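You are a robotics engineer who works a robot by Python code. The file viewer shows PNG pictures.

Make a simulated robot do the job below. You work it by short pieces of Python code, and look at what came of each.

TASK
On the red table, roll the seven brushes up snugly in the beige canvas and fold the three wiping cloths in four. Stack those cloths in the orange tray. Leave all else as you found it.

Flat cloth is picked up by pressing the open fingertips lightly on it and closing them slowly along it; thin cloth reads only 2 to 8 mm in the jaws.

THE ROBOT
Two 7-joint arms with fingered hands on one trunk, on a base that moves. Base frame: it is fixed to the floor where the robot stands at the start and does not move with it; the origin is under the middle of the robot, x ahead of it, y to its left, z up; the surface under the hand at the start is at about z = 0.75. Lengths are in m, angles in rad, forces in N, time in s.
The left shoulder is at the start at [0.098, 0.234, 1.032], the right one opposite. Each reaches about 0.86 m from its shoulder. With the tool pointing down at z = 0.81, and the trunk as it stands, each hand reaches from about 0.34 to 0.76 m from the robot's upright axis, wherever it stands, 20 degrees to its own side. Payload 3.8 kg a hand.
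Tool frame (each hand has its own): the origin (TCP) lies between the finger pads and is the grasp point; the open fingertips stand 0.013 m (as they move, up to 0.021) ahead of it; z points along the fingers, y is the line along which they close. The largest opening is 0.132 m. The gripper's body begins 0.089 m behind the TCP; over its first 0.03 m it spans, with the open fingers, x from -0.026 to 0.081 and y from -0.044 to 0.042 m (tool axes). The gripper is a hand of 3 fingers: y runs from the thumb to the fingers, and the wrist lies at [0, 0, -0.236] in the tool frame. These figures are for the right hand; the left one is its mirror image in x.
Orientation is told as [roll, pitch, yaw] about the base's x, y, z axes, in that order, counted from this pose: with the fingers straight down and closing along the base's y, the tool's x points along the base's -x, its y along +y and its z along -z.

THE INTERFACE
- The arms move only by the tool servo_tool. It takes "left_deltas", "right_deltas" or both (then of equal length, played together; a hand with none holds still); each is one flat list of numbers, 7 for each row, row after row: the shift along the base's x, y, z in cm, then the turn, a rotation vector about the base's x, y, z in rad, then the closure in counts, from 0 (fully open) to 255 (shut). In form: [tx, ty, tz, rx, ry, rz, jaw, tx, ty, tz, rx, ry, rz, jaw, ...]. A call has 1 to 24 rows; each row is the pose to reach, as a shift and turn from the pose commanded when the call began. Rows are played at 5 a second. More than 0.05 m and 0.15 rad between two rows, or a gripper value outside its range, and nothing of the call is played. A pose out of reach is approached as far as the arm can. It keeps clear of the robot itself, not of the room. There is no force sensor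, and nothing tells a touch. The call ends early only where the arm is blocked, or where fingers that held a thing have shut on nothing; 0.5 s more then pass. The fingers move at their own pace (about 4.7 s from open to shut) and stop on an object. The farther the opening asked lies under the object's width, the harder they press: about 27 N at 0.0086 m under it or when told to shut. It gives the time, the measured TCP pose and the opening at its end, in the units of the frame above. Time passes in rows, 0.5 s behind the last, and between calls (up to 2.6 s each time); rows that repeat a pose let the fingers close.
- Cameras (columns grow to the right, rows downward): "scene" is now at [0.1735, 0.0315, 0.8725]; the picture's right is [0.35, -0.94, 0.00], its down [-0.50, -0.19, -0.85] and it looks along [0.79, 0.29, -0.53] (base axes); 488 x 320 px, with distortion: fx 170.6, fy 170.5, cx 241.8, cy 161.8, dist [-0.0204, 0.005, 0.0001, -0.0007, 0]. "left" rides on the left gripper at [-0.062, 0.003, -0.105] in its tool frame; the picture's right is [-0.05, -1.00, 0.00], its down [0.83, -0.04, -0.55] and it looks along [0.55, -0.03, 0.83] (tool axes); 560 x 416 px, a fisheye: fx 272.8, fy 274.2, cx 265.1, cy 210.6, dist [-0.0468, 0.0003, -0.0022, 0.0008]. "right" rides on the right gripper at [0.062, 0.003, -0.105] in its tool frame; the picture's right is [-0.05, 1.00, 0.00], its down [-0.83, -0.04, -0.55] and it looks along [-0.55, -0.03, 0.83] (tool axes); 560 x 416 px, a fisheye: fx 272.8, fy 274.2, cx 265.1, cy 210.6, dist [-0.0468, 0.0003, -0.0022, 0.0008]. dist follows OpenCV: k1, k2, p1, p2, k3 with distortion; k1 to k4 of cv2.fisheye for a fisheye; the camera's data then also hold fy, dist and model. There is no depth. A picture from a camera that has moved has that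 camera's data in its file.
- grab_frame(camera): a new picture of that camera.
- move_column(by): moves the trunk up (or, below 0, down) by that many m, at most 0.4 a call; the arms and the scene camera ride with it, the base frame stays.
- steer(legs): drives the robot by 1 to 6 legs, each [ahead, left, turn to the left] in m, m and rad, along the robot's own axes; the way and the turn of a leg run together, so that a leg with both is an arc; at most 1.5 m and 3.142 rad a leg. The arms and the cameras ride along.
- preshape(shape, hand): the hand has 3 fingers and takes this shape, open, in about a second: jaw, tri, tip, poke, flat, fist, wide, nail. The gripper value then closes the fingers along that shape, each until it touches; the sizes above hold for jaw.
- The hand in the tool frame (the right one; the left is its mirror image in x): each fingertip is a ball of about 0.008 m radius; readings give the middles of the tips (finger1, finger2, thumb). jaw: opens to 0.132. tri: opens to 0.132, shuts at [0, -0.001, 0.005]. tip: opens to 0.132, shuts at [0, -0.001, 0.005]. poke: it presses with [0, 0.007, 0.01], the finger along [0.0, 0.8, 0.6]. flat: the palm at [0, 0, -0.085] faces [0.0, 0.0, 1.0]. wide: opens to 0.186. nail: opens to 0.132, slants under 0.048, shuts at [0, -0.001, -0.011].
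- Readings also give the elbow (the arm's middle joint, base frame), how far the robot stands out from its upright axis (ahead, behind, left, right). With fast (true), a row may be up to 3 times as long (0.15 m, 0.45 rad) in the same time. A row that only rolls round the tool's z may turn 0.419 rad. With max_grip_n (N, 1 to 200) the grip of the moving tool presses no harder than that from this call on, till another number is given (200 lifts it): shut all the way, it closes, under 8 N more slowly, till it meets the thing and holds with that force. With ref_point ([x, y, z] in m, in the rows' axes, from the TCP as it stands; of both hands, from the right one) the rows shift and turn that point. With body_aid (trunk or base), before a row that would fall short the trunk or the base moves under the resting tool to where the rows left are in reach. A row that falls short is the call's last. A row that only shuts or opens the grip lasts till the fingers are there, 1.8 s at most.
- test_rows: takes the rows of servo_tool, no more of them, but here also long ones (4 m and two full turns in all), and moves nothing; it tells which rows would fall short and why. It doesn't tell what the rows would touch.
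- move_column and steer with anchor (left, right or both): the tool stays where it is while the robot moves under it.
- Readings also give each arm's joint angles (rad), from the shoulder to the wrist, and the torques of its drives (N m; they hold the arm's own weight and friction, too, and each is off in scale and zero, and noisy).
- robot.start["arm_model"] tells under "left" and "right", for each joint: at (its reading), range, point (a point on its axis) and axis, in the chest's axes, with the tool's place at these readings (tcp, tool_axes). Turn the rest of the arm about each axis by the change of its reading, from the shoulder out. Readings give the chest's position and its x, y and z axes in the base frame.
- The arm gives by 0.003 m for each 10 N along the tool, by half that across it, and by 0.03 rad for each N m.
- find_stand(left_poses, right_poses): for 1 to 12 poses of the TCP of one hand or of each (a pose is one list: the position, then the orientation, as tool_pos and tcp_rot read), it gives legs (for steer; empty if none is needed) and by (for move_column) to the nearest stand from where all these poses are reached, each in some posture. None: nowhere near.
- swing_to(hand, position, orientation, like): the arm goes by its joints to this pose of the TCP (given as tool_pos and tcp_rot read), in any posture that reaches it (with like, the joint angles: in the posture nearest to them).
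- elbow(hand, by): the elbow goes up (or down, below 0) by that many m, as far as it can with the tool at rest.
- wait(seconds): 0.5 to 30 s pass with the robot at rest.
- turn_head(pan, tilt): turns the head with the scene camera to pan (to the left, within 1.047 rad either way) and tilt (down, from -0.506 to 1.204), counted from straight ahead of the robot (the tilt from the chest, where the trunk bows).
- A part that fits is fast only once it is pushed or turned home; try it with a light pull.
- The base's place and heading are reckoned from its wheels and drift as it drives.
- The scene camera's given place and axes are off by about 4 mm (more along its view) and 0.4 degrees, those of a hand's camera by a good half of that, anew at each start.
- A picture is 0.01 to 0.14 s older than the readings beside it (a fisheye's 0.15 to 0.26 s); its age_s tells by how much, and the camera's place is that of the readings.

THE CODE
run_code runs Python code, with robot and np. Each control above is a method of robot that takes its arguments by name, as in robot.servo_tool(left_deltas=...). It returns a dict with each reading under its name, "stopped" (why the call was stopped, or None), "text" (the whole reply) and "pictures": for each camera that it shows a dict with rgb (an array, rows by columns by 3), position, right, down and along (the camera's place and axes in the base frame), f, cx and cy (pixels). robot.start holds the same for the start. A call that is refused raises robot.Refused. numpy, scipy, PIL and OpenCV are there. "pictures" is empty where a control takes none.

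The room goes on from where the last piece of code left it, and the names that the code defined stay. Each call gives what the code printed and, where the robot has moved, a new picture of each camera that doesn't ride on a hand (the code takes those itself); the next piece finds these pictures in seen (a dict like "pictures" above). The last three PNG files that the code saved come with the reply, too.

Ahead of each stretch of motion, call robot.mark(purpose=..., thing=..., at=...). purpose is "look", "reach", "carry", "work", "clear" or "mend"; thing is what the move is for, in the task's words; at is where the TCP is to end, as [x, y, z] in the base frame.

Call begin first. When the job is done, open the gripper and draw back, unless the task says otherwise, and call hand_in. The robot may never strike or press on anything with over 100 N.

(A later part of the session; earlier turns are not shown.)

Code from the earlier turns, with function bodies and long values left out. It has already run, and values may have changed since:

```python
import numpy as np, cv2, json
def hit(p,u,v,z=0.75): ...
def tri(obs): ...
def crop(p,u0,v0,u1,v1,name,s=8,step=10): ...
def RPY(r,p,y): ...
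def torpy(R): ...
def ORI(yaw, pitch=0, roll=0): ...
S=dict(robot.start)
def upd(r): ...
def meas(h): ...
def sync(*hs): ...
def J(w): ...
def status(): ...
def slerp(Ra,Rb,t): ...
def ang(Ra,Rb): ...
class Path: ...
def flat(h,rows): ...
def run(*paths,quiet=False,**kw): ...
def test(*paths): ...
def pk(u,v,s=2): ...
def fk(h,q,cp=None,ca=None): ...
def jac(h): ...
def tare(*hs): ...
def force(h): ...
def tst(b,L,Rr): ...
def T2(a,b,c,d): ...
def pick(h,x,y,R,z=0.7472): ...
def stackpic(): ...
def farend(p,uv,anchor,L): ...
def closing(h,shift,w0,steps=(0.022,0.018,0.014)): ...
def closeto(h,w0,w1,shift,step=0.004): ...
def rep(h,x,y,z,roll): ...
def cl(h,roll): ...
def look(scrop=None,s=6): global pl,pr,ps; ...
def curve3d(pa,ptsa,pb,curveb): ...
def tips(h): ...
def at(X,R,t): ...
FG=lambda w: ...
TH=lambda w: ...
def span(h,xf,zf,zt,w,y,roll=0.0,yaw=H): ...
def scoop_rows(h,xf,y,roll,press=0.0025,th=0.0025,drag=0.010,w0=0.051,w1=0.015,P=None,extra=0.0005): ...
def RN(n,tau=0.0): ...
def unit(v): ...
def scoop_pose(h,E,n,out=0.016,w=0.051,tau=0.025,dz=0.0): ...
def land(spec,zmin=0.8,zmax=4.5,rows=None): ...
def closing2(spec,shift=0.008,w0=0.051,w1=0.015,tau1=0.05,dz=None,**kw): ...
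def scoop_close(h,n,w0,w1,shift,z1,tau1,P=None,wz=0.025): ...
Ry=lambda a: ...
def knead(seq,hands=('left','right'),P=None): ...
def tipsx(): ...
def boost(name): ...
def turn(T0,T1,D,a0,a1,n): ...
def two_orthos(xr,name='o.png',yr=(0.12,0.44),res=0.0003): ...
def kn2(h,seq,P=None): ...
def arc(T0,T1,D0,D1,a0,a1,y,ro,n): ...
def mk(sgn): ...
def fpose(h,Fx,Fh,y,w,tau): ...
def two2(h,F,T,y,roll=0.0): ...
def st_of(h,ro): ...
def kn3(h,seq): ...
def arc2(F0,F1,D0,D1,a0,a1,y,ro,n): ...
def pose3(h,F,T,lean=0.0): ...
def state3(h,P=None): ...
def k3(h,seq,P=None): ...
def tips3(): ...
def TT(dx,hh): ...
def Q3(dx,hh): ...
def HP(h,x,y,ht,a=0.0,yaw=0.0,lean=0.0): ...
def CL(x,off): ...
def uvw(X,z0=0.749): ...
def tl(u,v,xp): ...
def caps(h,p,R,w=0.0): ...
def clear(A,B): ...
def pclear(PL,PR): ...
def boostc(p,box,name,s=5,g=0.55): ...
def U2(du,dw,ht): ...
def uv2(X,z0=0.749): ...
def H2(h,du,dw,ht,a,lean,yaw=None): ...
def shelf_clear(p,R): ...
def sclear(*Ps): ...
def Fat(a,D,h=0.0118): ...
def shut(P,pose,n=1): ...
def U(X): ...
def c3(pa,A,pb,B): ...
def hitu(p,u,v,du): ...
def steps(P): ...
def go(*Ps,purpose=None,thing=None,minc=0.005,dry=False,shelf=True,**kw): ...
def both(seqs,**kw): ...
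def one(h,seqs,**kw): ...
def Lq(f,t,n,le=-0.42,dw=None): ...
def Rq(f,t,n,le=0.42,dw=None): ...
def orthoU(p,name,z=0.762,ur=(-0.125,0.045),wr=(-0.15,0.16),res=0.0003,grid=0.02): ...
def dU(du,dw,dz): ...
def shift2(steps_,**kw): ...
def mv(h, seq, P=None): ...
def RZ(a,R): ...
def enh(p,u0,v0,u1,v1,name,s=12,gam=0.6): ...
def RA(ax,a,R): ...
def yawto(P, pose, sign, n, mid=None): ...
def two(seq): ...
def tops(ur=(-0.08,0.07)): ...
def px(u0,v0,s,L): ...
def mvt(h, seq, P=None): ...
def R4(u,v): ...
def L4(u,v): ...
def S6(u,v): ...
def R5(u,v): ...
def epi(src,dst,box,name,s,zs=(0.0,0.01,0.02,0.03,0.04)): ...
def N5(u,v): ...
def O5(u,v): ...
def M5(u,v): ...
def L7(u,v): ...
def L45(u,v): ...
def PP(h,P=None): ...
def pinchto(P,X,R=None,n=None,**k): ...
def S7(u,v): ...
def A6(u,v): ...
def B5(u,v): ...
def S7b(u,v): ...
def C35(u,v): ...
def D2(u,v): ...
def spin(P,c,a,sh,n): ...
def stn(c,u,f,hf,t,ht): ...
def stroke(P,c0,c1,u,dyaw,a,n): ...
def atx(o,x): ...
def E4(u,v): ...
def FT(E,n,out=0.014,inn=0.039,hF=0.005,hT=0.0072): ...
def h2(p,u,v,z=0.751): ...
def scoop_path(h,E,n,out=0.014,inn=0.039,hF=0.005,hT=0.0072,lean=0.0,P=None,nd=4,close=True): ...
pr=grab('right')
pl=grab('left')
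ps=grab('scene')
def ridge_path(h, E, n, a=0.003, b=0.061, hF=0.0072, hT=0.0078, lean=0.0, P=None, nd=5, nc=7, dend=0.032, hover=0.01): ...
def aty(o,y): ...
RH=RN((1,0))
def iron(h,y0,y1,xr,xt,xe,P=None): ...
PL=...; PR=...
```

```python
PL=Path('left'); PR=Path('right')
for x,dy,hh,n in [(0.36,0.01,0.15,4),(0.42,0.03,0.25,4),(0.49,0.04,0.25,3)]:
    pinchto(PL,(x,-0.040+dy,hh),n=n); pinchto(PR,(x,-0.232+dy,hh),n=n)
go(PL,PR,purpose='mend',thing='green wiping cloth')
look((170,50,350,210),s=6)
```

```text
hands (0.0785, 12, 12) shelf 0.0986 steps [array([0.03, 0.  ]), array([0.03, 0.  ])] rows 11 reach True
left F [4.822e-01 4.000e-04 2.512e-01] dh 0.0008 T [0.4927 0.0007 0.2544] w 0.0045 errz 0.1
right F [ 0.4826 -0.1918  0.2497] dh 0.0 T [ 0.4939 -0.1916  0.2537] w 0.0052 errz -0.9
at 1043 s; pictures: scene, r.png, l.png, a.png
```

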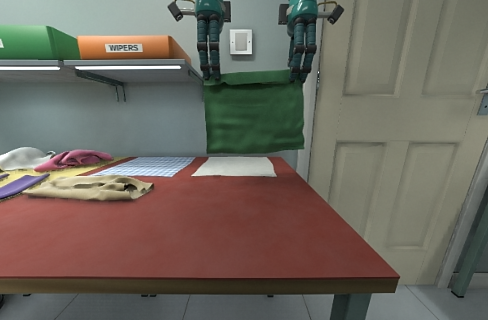

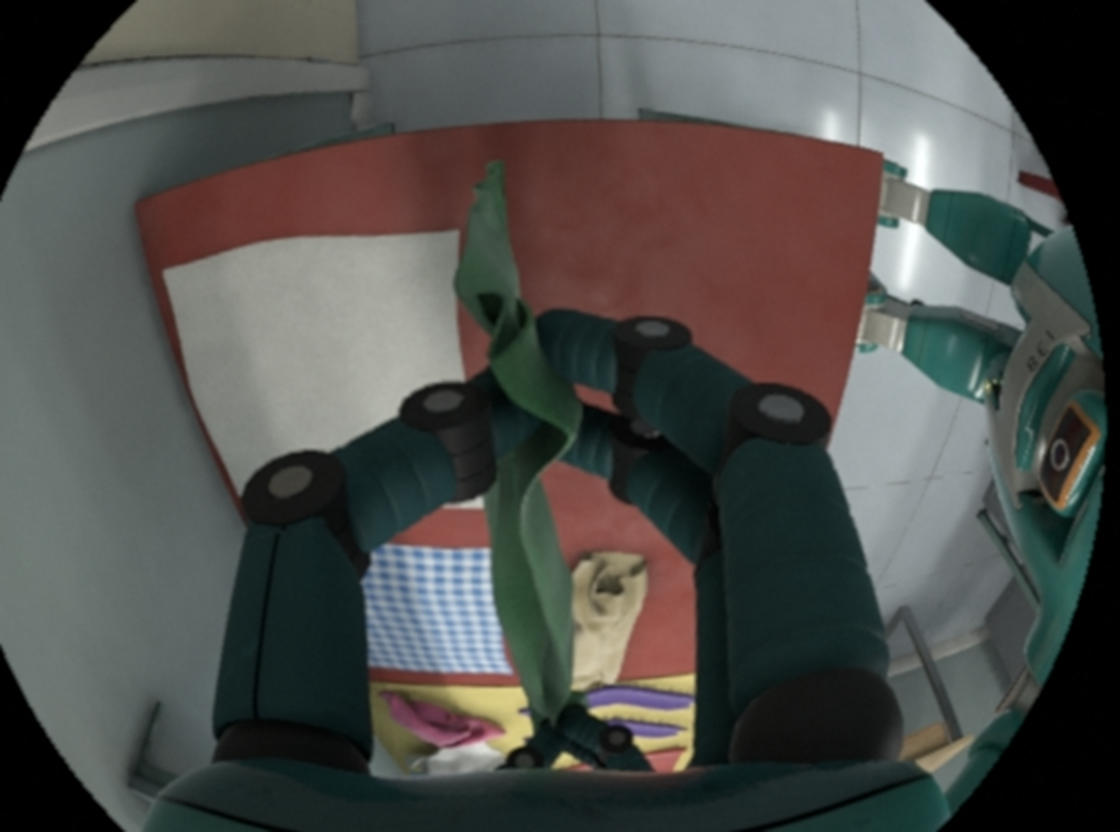

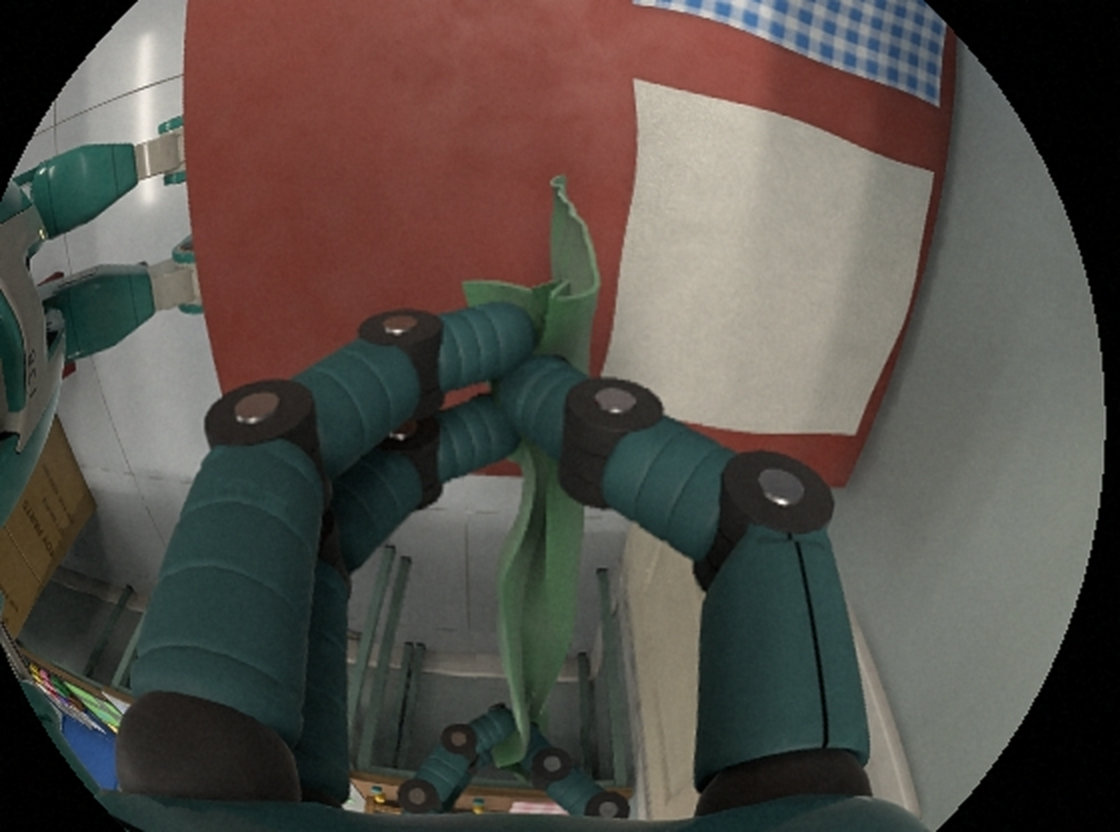

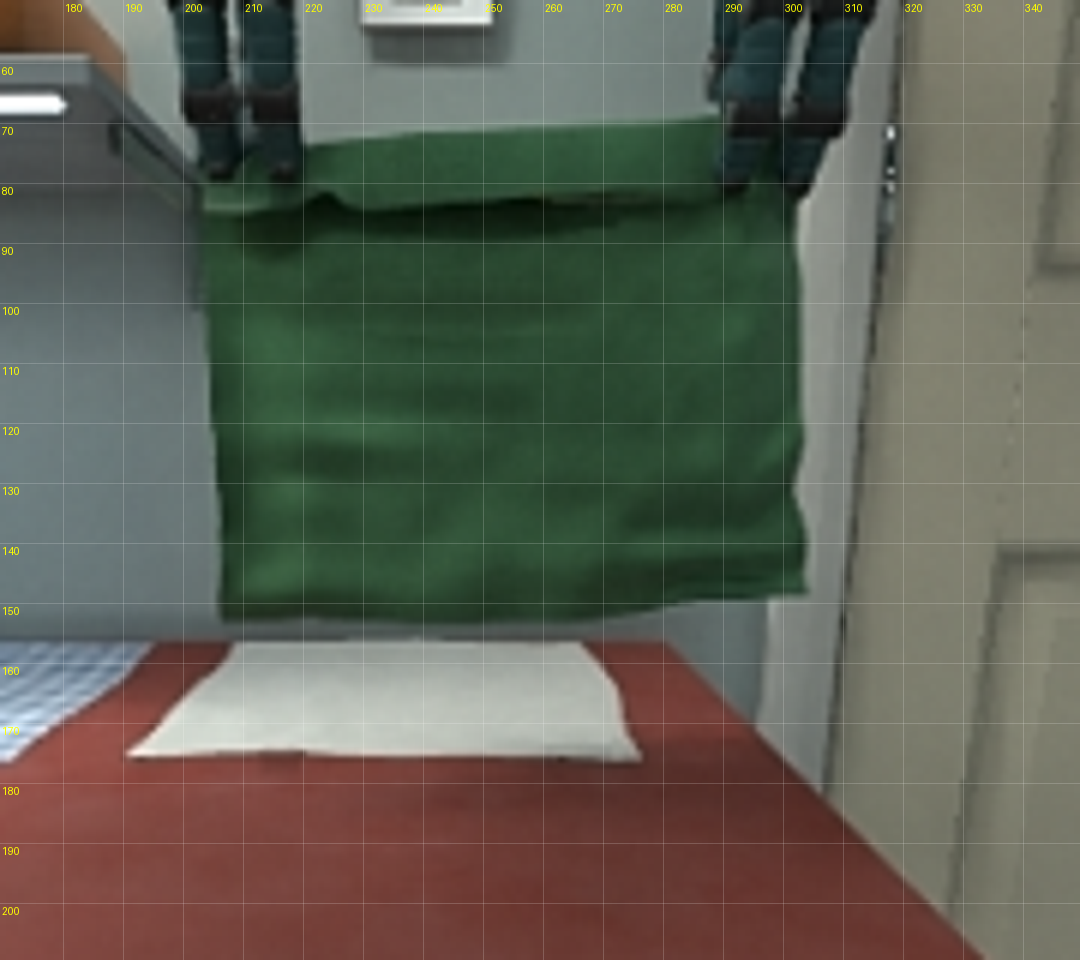

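```python
PL=Path('left'); PR=Path('right')
for x,hh,t,n in [(0.508,0.19,0,3),(0.502,0.170,0,1),(0.475,0.153,0,2),(0.38,0.068,0.2,6),(0.335,0.030,0.5,3),(0.318,0.021,0.55,2)]:
    R=RA([0,1,0],t,RH); pinchto(PL,(x,0.0,hh),R,n=n); pinchto(PR,(x,-0.192,hh),R,n=n)
for h,P,y in (('left',PL,0.0),('right',PR,-0.192)):
    k3(h,[((0.283,y,0.040),(0.327,y,0.017),0,6),((0.290,y,0.046),(0.345,y,0.024),0,3),((0.32,y,0.065),(0.385,y,0.06),0,4)],P)
go(PL,PR,purpose='mend',thing='green wiping cloth')
look((160,150,360,260),s=5)
```

```text
hands (0.08, 12, 12) shelf 0.0659 steps [array([0.021, 0.1  ]), array([0.021, 0.1  ])] rows 30 reach True
left F [ 3.203e-01 -2.000e-04  6.530e-02] dh 0.0003 T [ 3.847e-01 -1.000e-04  5.960e-02] w 0.0468 errz -0.2
right F [ 0.3202 -0.192   0.0655] dh 0.0002 T [ 0.3847 -0.1916  0.0612] w 0.0466 errz 0.4
at 1052 s; pictures: scene, r.png, l.png, a.png
```

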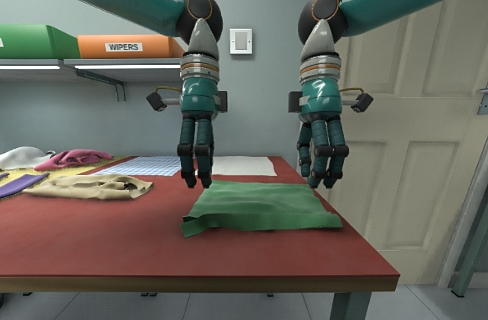

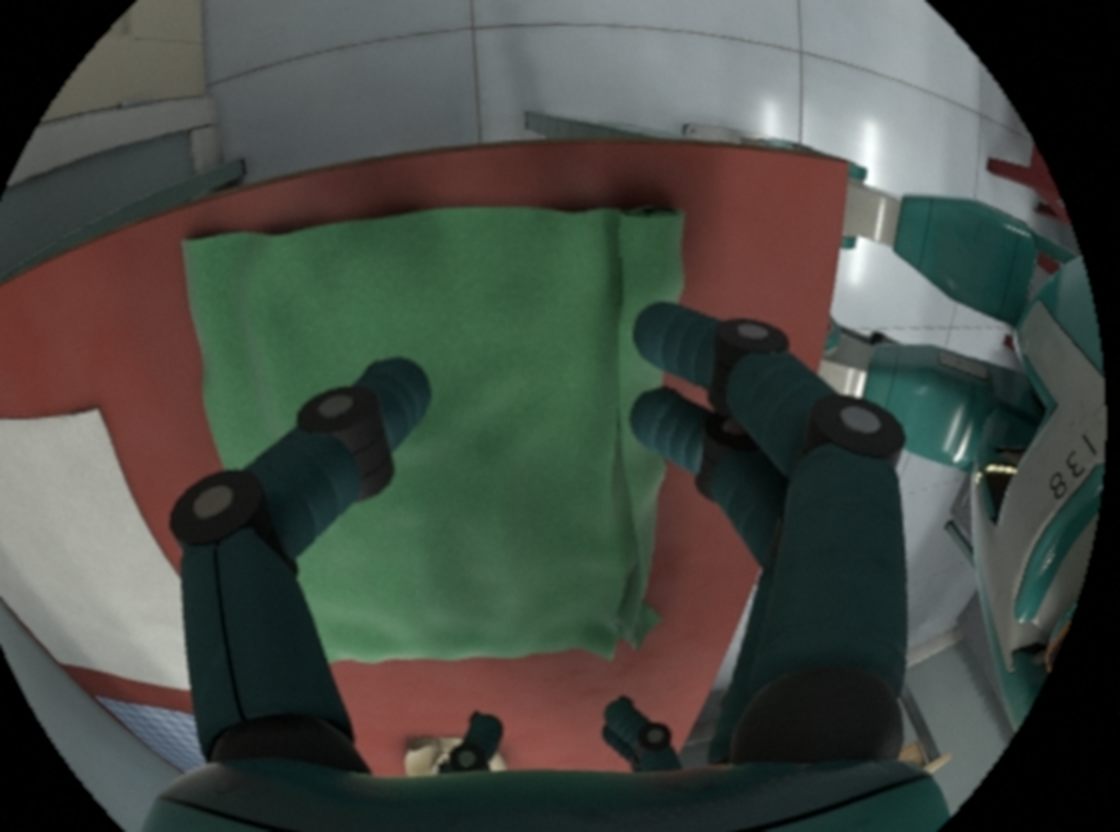

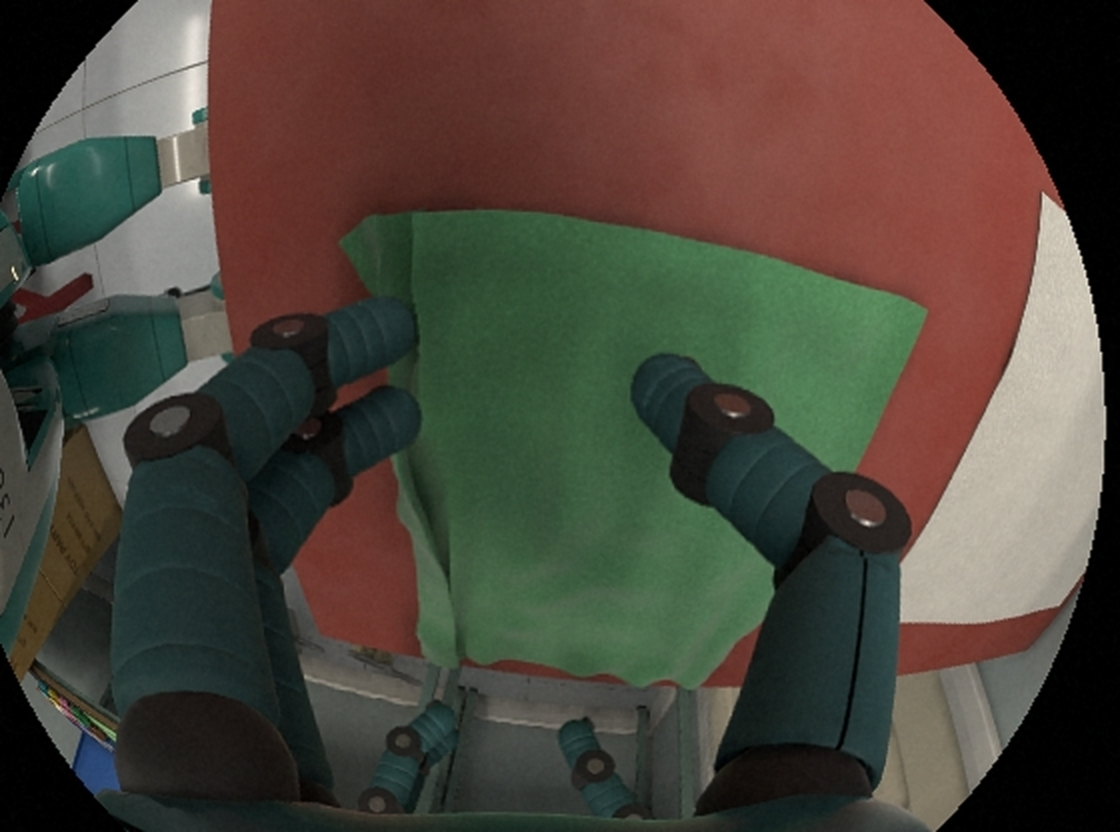

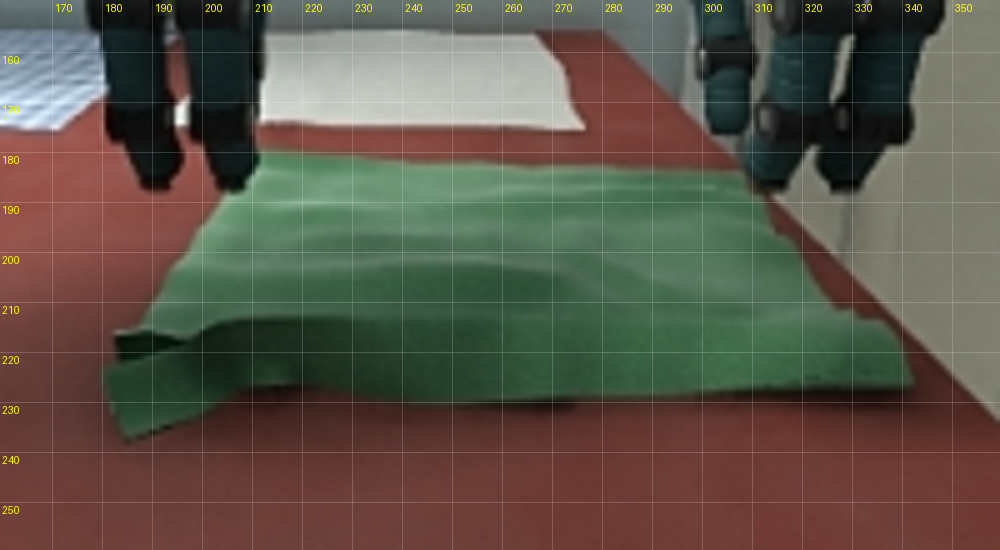

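```python
print('far L',h2(pl,927,311,0.750),h2(pl,865,460,0.750),h2(pl,760,620,0.750),' far R',h2(pr,182,241,0.753),h2(pr,203,380,0.753),h2(pr,330,655,0.753))
print('side L',h2(pl,640,226,0.749),h2(pl,540,212,0.749),' side R',h2(pr,450,208,0.753),h2(pr,520,207,0.753))
print('pleat',h2(pl,412,215,0.762),h2(pl,340,243,0.750),h2(pr,620,215,0.765),h2(pr,684,212,0.756))
print('scene far',hit(ps,211,179.5,0.751).round(3),hit(ps,308,183.5,0.751).round(3))
```

```text
far L [0.4963 0.016  0.75  ] [ 0.4927 -0.0543  0.75  ] [ 0.4798 -0.1656  0.75  ]  far R [ 0.4662 -0.23    0.753 ] [ 0.4741 -0.1752  0.753 ] [0.4748 0.0076 0.753 ]
side L [0.3796 0.0257 0.749 ] [0.3479 0.0271 0.749 ]  side R [ 0.37   -0.2236  0.753 ] [ 0.3481 -0.2218  0.753 ]
pleat [0.3103 0.0274 0.762 ] [0.2797 0.015  0.75  ] [ 0.3189 -0.2202  0.765 ] [ 0.2946 -0.2191  0.756 ]
scene far [0.502 0.015 0.751] [ 0.472 -0.232  0.751]
at 1052 s; pictures: none, as the robot has not moved
```

```python
enh(pl,155,90,255,345,'e1.png',s=4,gam=0.7); enh(pr,280,90,360,340,'e2.png',s=4,gam=0.7); enh(ps,172,195,350,245,'e3.png',s=6,gam=0.5)
```

```text
at 1052 s; pictures: e1.png, e2.png, e3.png
```

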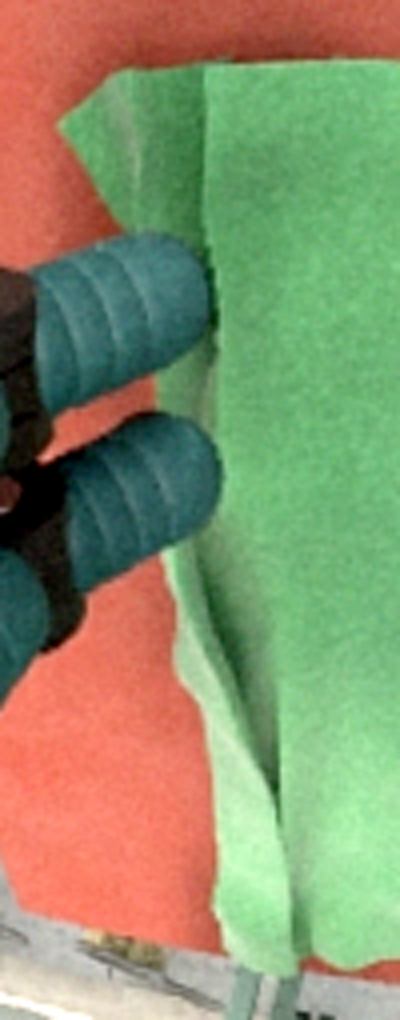

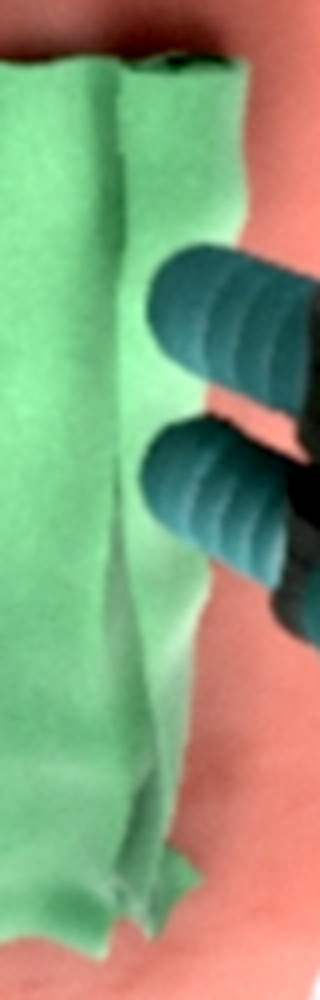

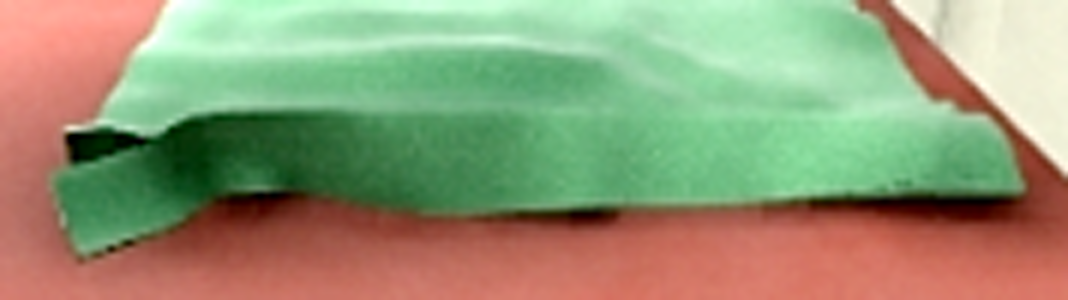

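```python
def mid_path(h,C,n,half=0.031,hF=0.006,hT=0.0055,dend=0.032,nd=4,nc=7,P=None,hover=0.012):
    n=unit(np.array(n,float)[:2]); C=np.array(C,float)
    ft=lambda a,dz=0:((*(C-n*a),hF+dz),(*(C+n*a),hT+dz))
    return k3(h,[(*ft(half,hover),0,nd),(*ft(half),0,3),(*ft(dend/2),0,nc)],P)
nn=(0.996,-0.085)
PL=mid_path('left',(0.373,-0.010),nn); PR=mid_path('right',(0.358,-0.186),nn)
go(PL,PR,purpose='reach',thing='green wiping cloth',max_grip_n=20)
look((160,150,360,260),s=5)
```

```text
hands (0.0647, 12, 12) shelf 0.18 steps [array([0.013, 0.028]), array([0.011, 0.028])] rows 14 reach True
left F [ 0.3627 -0.0098  0.008 ] dh 0.0003 T [ 0.3823 -0.0108  0.0087] w 0.0131 errz -0.0
right F [ 0.3486 -0.1851  0.0083] dh 0.0009 T [ 0.3654 -0.1871  0.0094] w 0.0124 errz 0.5
at 1056 s; pictures: scene, r.png, l.png, a.png
```

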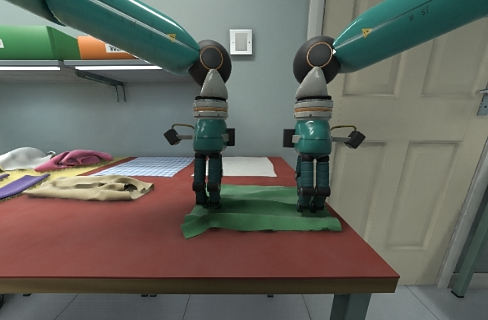

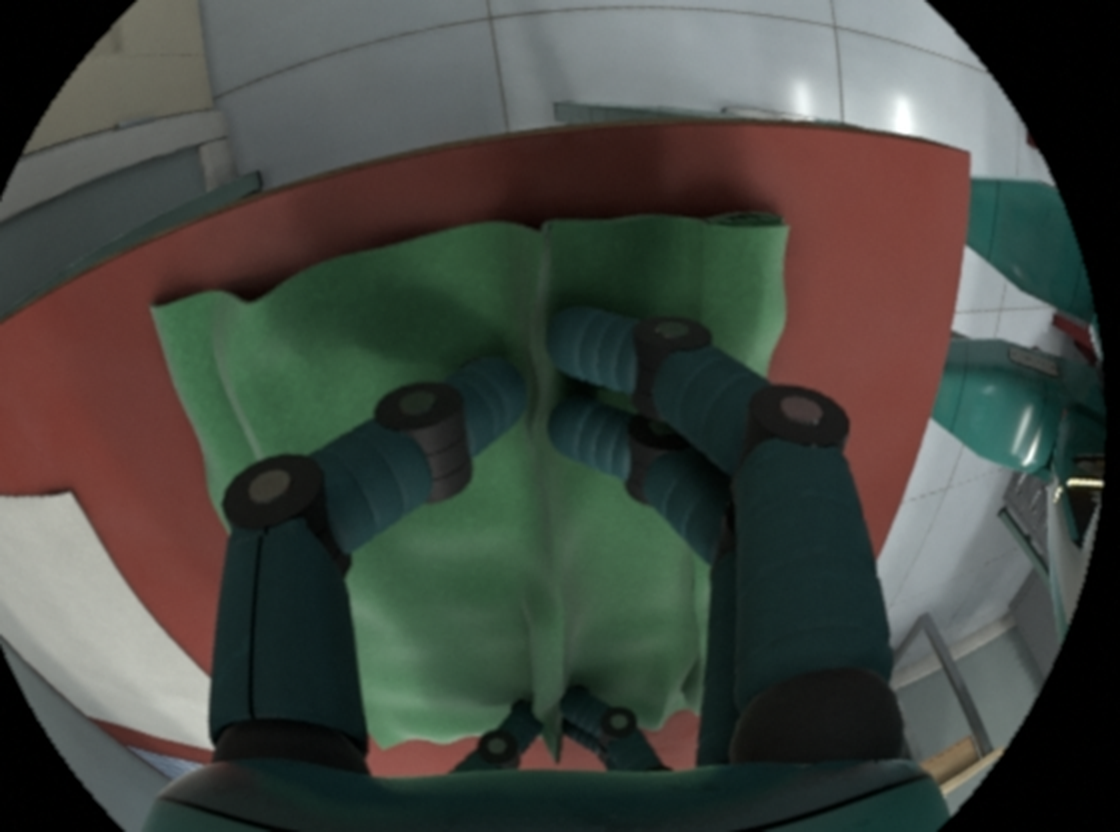

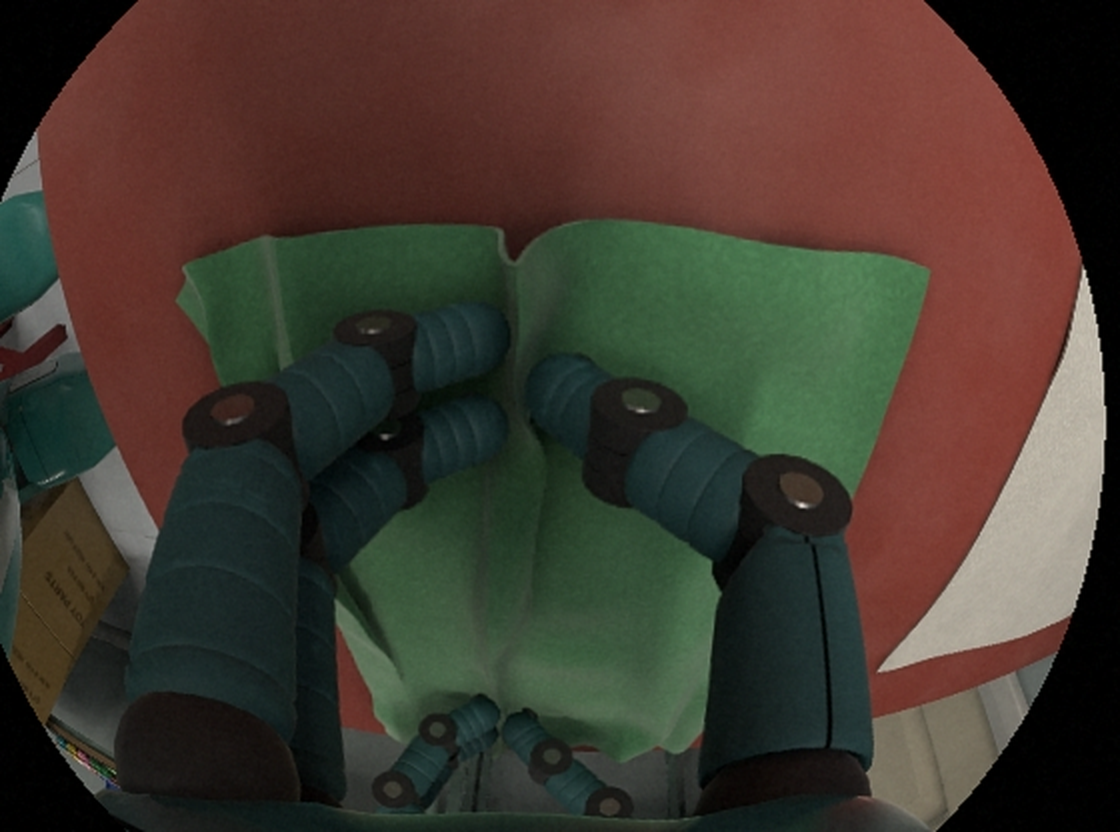

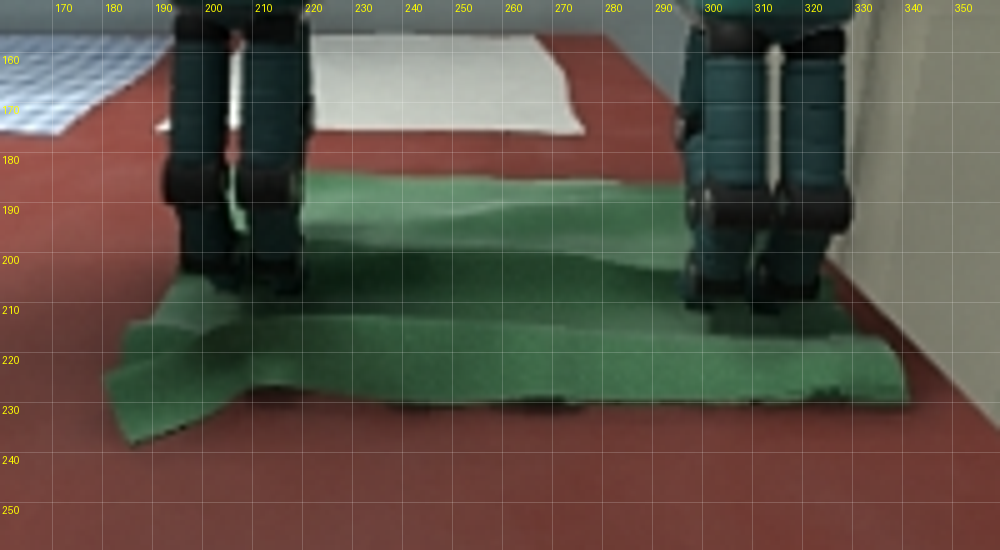

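```python
print('far L',h2(pl,930,270,0.750),h2(pl,885,400,0.750),' far R',h2(pr,150,307,0.753),h2(pr,190,410,0.753))
print('ridge foot L',h2(pl,497,228,0.749),h2(pl,575,222,0.749),'top',h2(pl,513,263,0.764),' R',h2(pr,500,223,0.753),h2(pr,552,220,0.753),h2(pr,541,232,0.762))
print('near L',h2(pl,268,236,0.756),h2(pl,185,267,0.756),h2(pl,176,300,0.75),' R',h2(pr,700,222,0.762),h2(pr,788,226,0.755))
enh(pr,240,95,410,150,'e1.png',s=7,gam=0.6); enh(pl,80,95,310,160,'e2.png',s=5,gam=0.6)
```

```text
far L [0.475  0.0225 0.75  ] [ 0.4705 -0.0163  0.75  ]  far R [ 0.4516 -0.2254  0.753 ] [ 0.4523 -0.1937  0.753 ]
ridge foot L [0.3665 0.0248 0.749 ] [0.3831 0.0259 0.749 ] top [0.3711 0.0214 0.764 ]  R [ 0.3591 -0.2239  0.753 ] [ 0.3481 -0.2229  0.753 ] [ 0.3513 -0.2228  0.762 ]
near L [0.3153 0.0298 0.756 ] [0.2879 0.0259 0.756 ] [0.2761 0.0156 0.75  ]  R [ 0.3183 -0.2215  0.762 ] [ 0.2929 -0.2178  0.755 ]
at 1056 s; pictures: e1.png, e2.png
```

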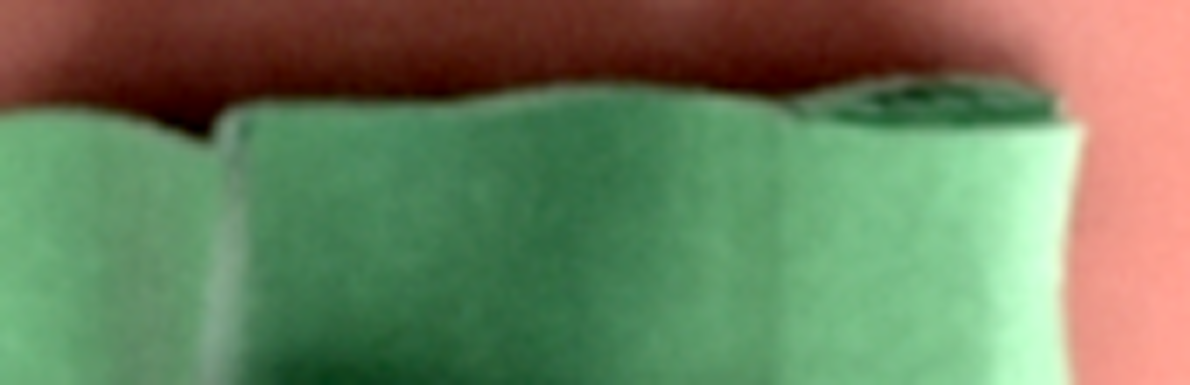

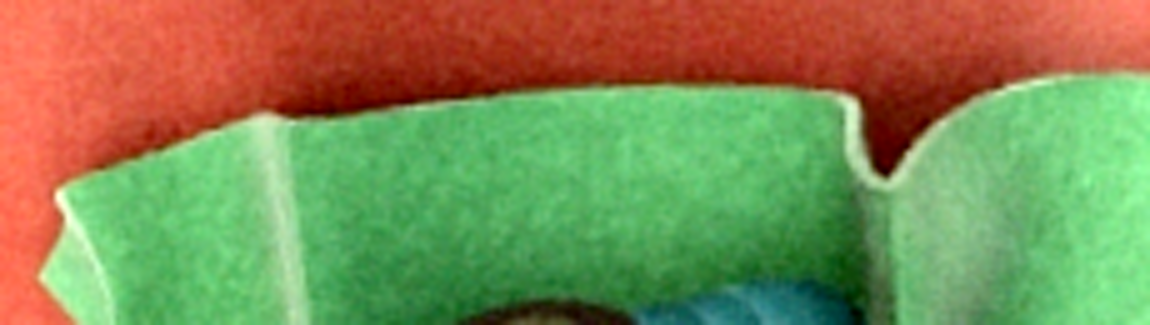

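```python
PL=Path('left').hold(3,255); PR=Path('right').hold(3,255)
go(PL,PR,purpose='reach',thing='green wiping cloth',max_grip_n=15)
if min(S['left_width'],S['right_width'])>0.0015:
    PL=Path('left'); PR=Path('right')
    pinchto(PL,(0.371,-0.011,0.03),n=2); pinchto(PR,(0.357,-0.186,0.03),n=2)
    pinchto(PL,(0.35,-0.02,0.12),RH,n=5); pinchto(PR,(0.345,-0.195,0.12),RH,n=5)
    pinchto(PL,(0.29,-0.050,0.15),RH,n=4); pinchto(PR,(0.29,-0.225,0.15),RH,n=4)
    go(PL,PR,purpose='work',thing='green wiping cloth')
look((180,70,420,260),s=5)
```

```text
hands (0.0647, 12, 12) shelf 0.1803 steps [array([0, 0]), array([0, 0])] rows 3 reach True
left F [ 0.3645 -0.0102  0.0075] dh 0.0008 T [ 0.3783 -0.0111  0.0101] w 0.0056 errz 0.5
right F [ 0.3507 -0.186   0.0082] dh -0.0002 T [ 0.3625 -0.1865  0.0097] w 0.007 errz 0.4
hands (0.063, 12, 12) shelf 0.178 steps [array([0.019, 0.021]), array([0.018, 0.021])] rows 11 reach True
left F [ 0.2798 -0.0508  0.1511] dh 0.0007 T [ 0.2935 -0.0505  0.1545] w 0.0052 errz 0.6
right F [ 0.2823 -0.2256  0.1514] dh -0.0003 T [ 0.294  -0.2252  0.1536] w 0.0068 errz 0.0
at 1060 s; pictures: scene, r.png, l.png, a.png
```

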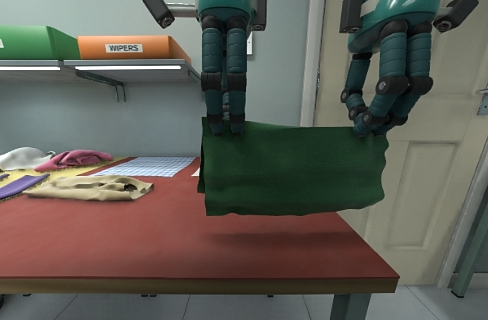

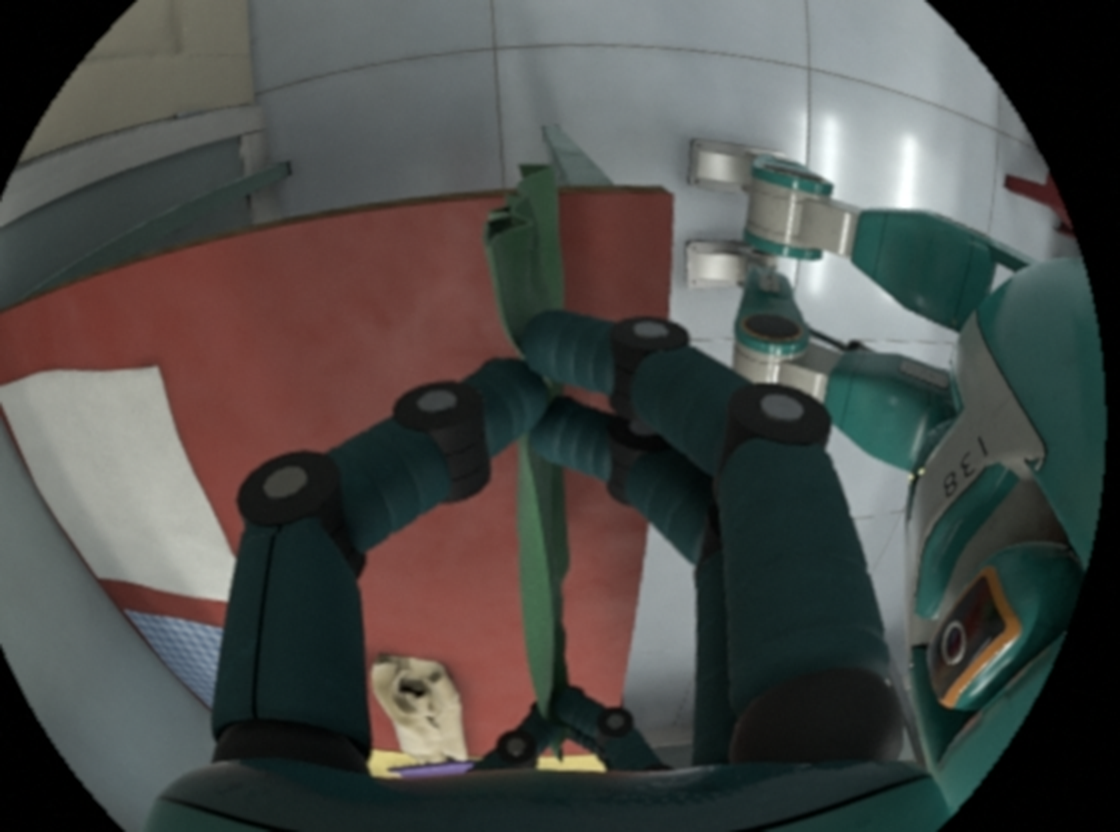

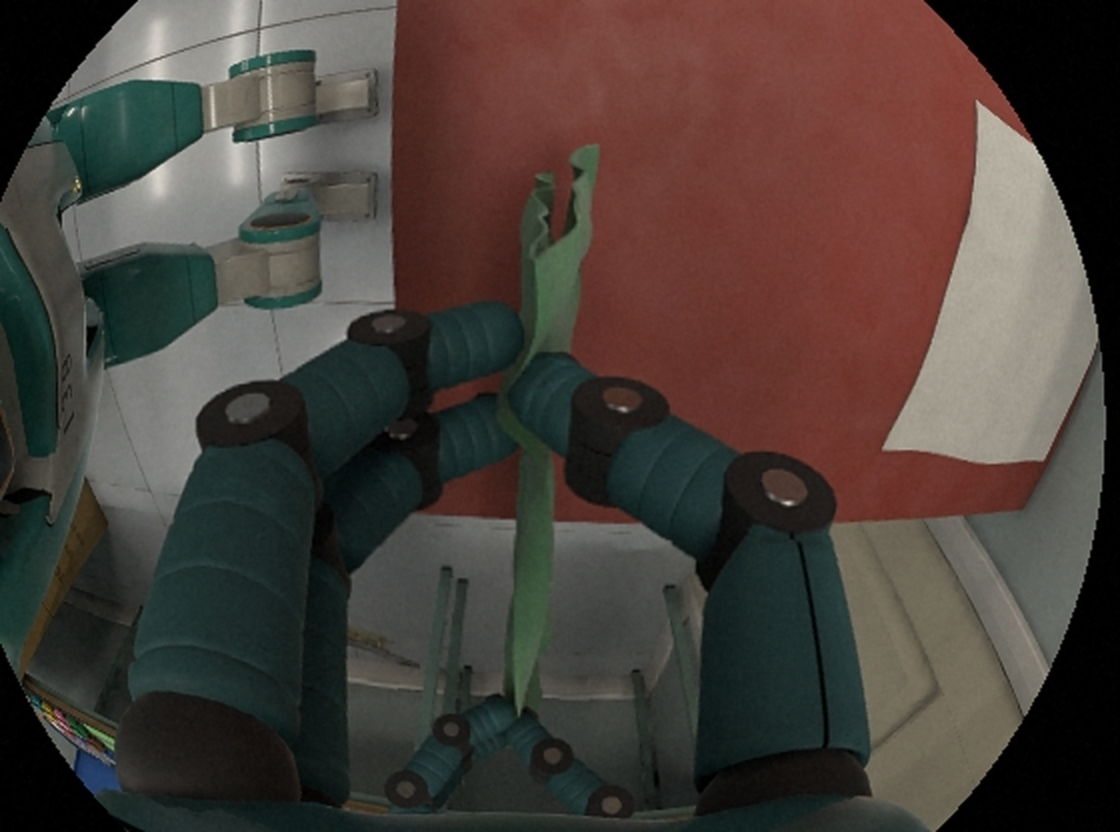

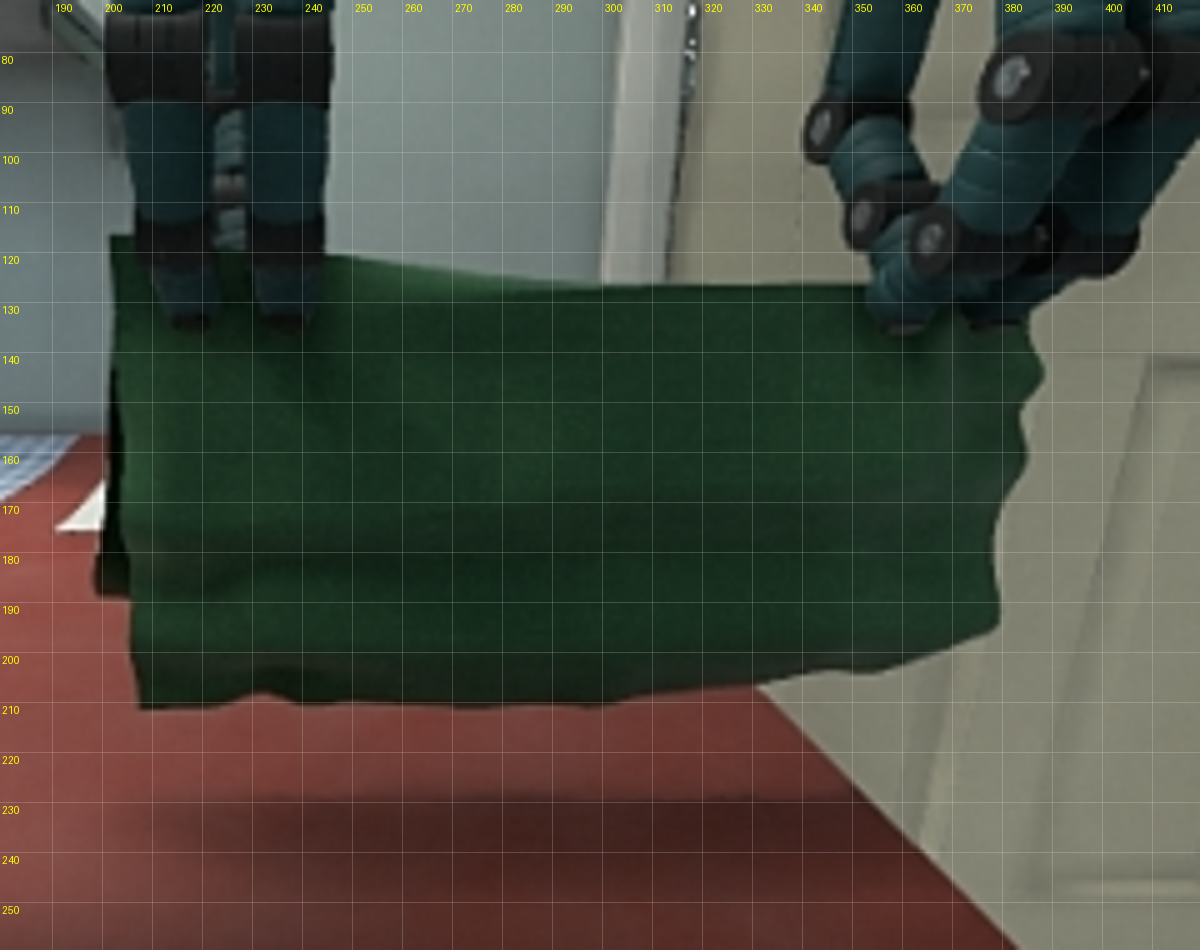

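```python
print('L near',tri([(ps,207.5,211.5),(pl,545/2,174/2)]))
print('L far',tri([(ps,198.5,188.5),(pl,598/2,146/2)]))
print('R near',tri([(ps,379.5,195),(pr,548/2,166/2)]),tri([(ps,379.5,195),(pr,522/2,166/2)]))
for nm,u,v in [('Bm',290,211),('top',290,126.5),('TL',202,117)]: print(nm,np.round(atx((ps,u,v),0.287)-[0,0,0.75],4))
enh(pr,230,70,300,180,'e1.png',s=9,gam=0.6); enh(pl,245,60,315,170,'e2.png',s=9,gam=0.6); enh(ps,300,120,400,215,'e3.png',s=9,gam=0.4)
```

```text
L near (array([ 0.29239033, -0.01811492,  0.78238532]), [0.000279936573292505, 0.0002799365732924715])
L far (array([ 0.30978861, -0.00258822,  0.8100499 ]), [1.0289125285073944e-05, 1.028912528511592e-05])
R near (array([ 0.28465715, -0.26003389,  0.80870618]), [0.005210825179714266, 0.005210825179714267]) (array([ 0.2920588 , -0.26252246,  0.80630534]), [0.0021368896999553228, 0.0021368896999553614])
Bm [ 0.287  -0.1335  0.036 ]
top [ 0.287  -0.1254  0.1511]
TL [ 0.287  -0.0187  0.1623]
at 1060 s; pictures: e1.png, e2.png, e3.png
```

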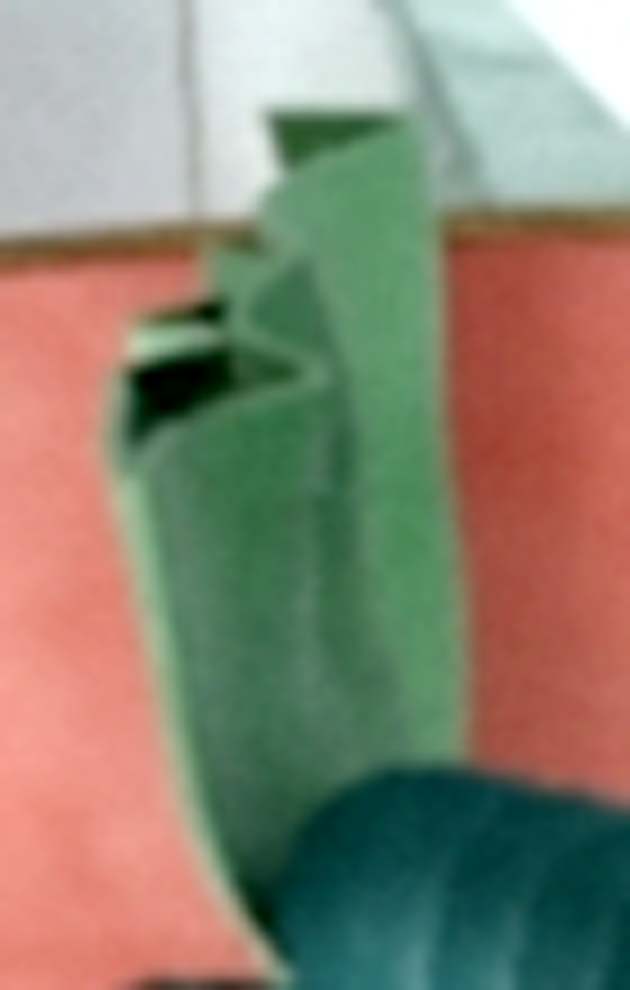

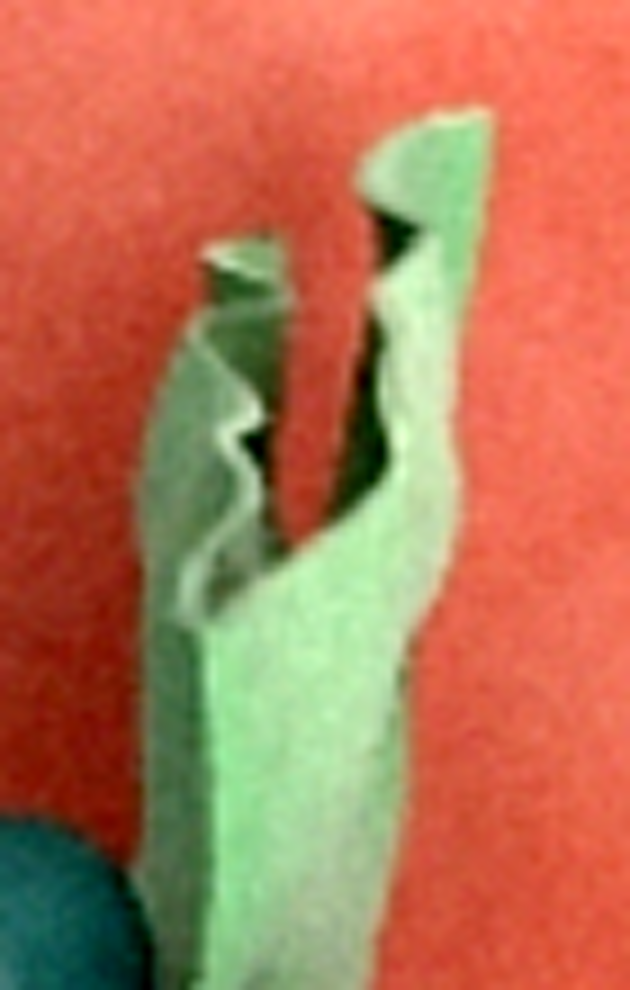

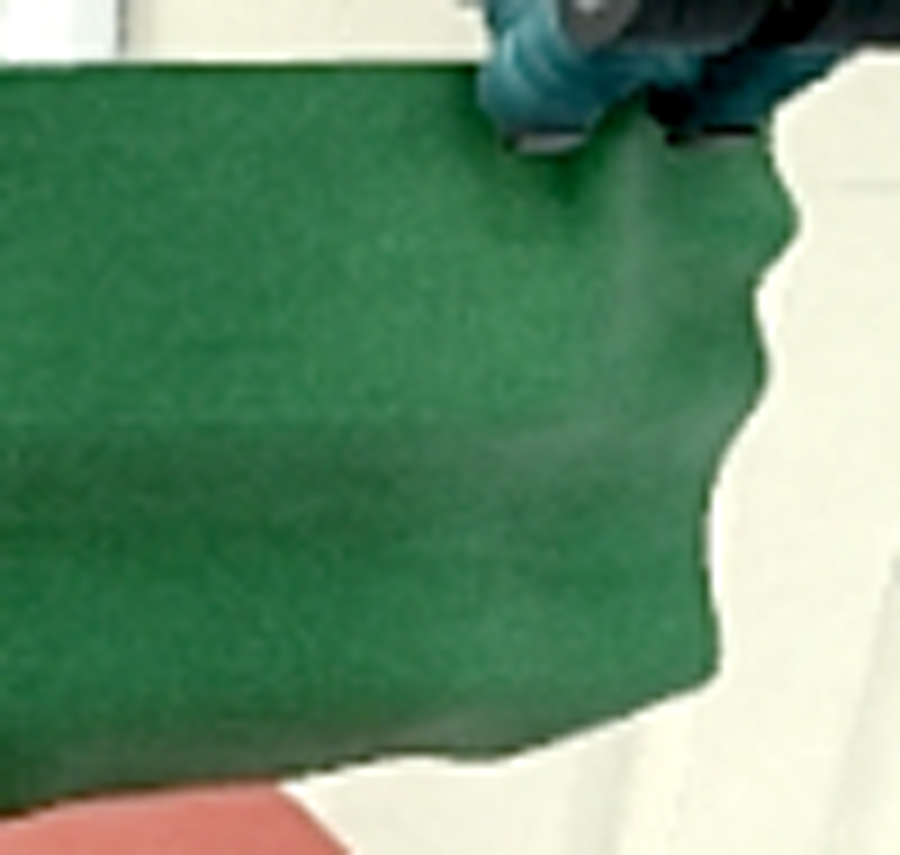

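```python
PL=Path('left'); PR=Path('right'); yl,yr=-0.055,-0.230
for x,hh,t,n in [(0.42,0.155,0,5),(0.515,0.140,0,4),(0.522,0.120,0,2),(0.505,0.100,0,2),(0.435,0.042,-0.3,5),(0.398,0.020,-0.55,3)]:
    R=RA([0,1,0],t,RH); pinchto(PL,(x,yl,hh),R,n=n); pinchto(PR,(x,yr,hh-0.002*(hh>0.03)),R,n=n)
go(PL,PR,purpose='work',thing='green wiping cloth')
look((190,140,370,230),s=6)
```

```text
hands (0.063, 12, 12) shelf 0.1069 steps [array([0.026, 0.083]), array([0.026, 0.083])] rows 21 reach True
left F [ 0.391  -0.0553  0.0166] dh -0.0006 T [ 0.3999 -0.0551  0.0258] w 0.0052 errz 0.1
right F [ 0.3909 -0.2305  0.0177] dh -0.0002 T [ 0.3996 -0.2301  0.0257] w 0.0068 errz 0.3
at 1066 s; pictures: scene, r.png, l.png, a.png
```

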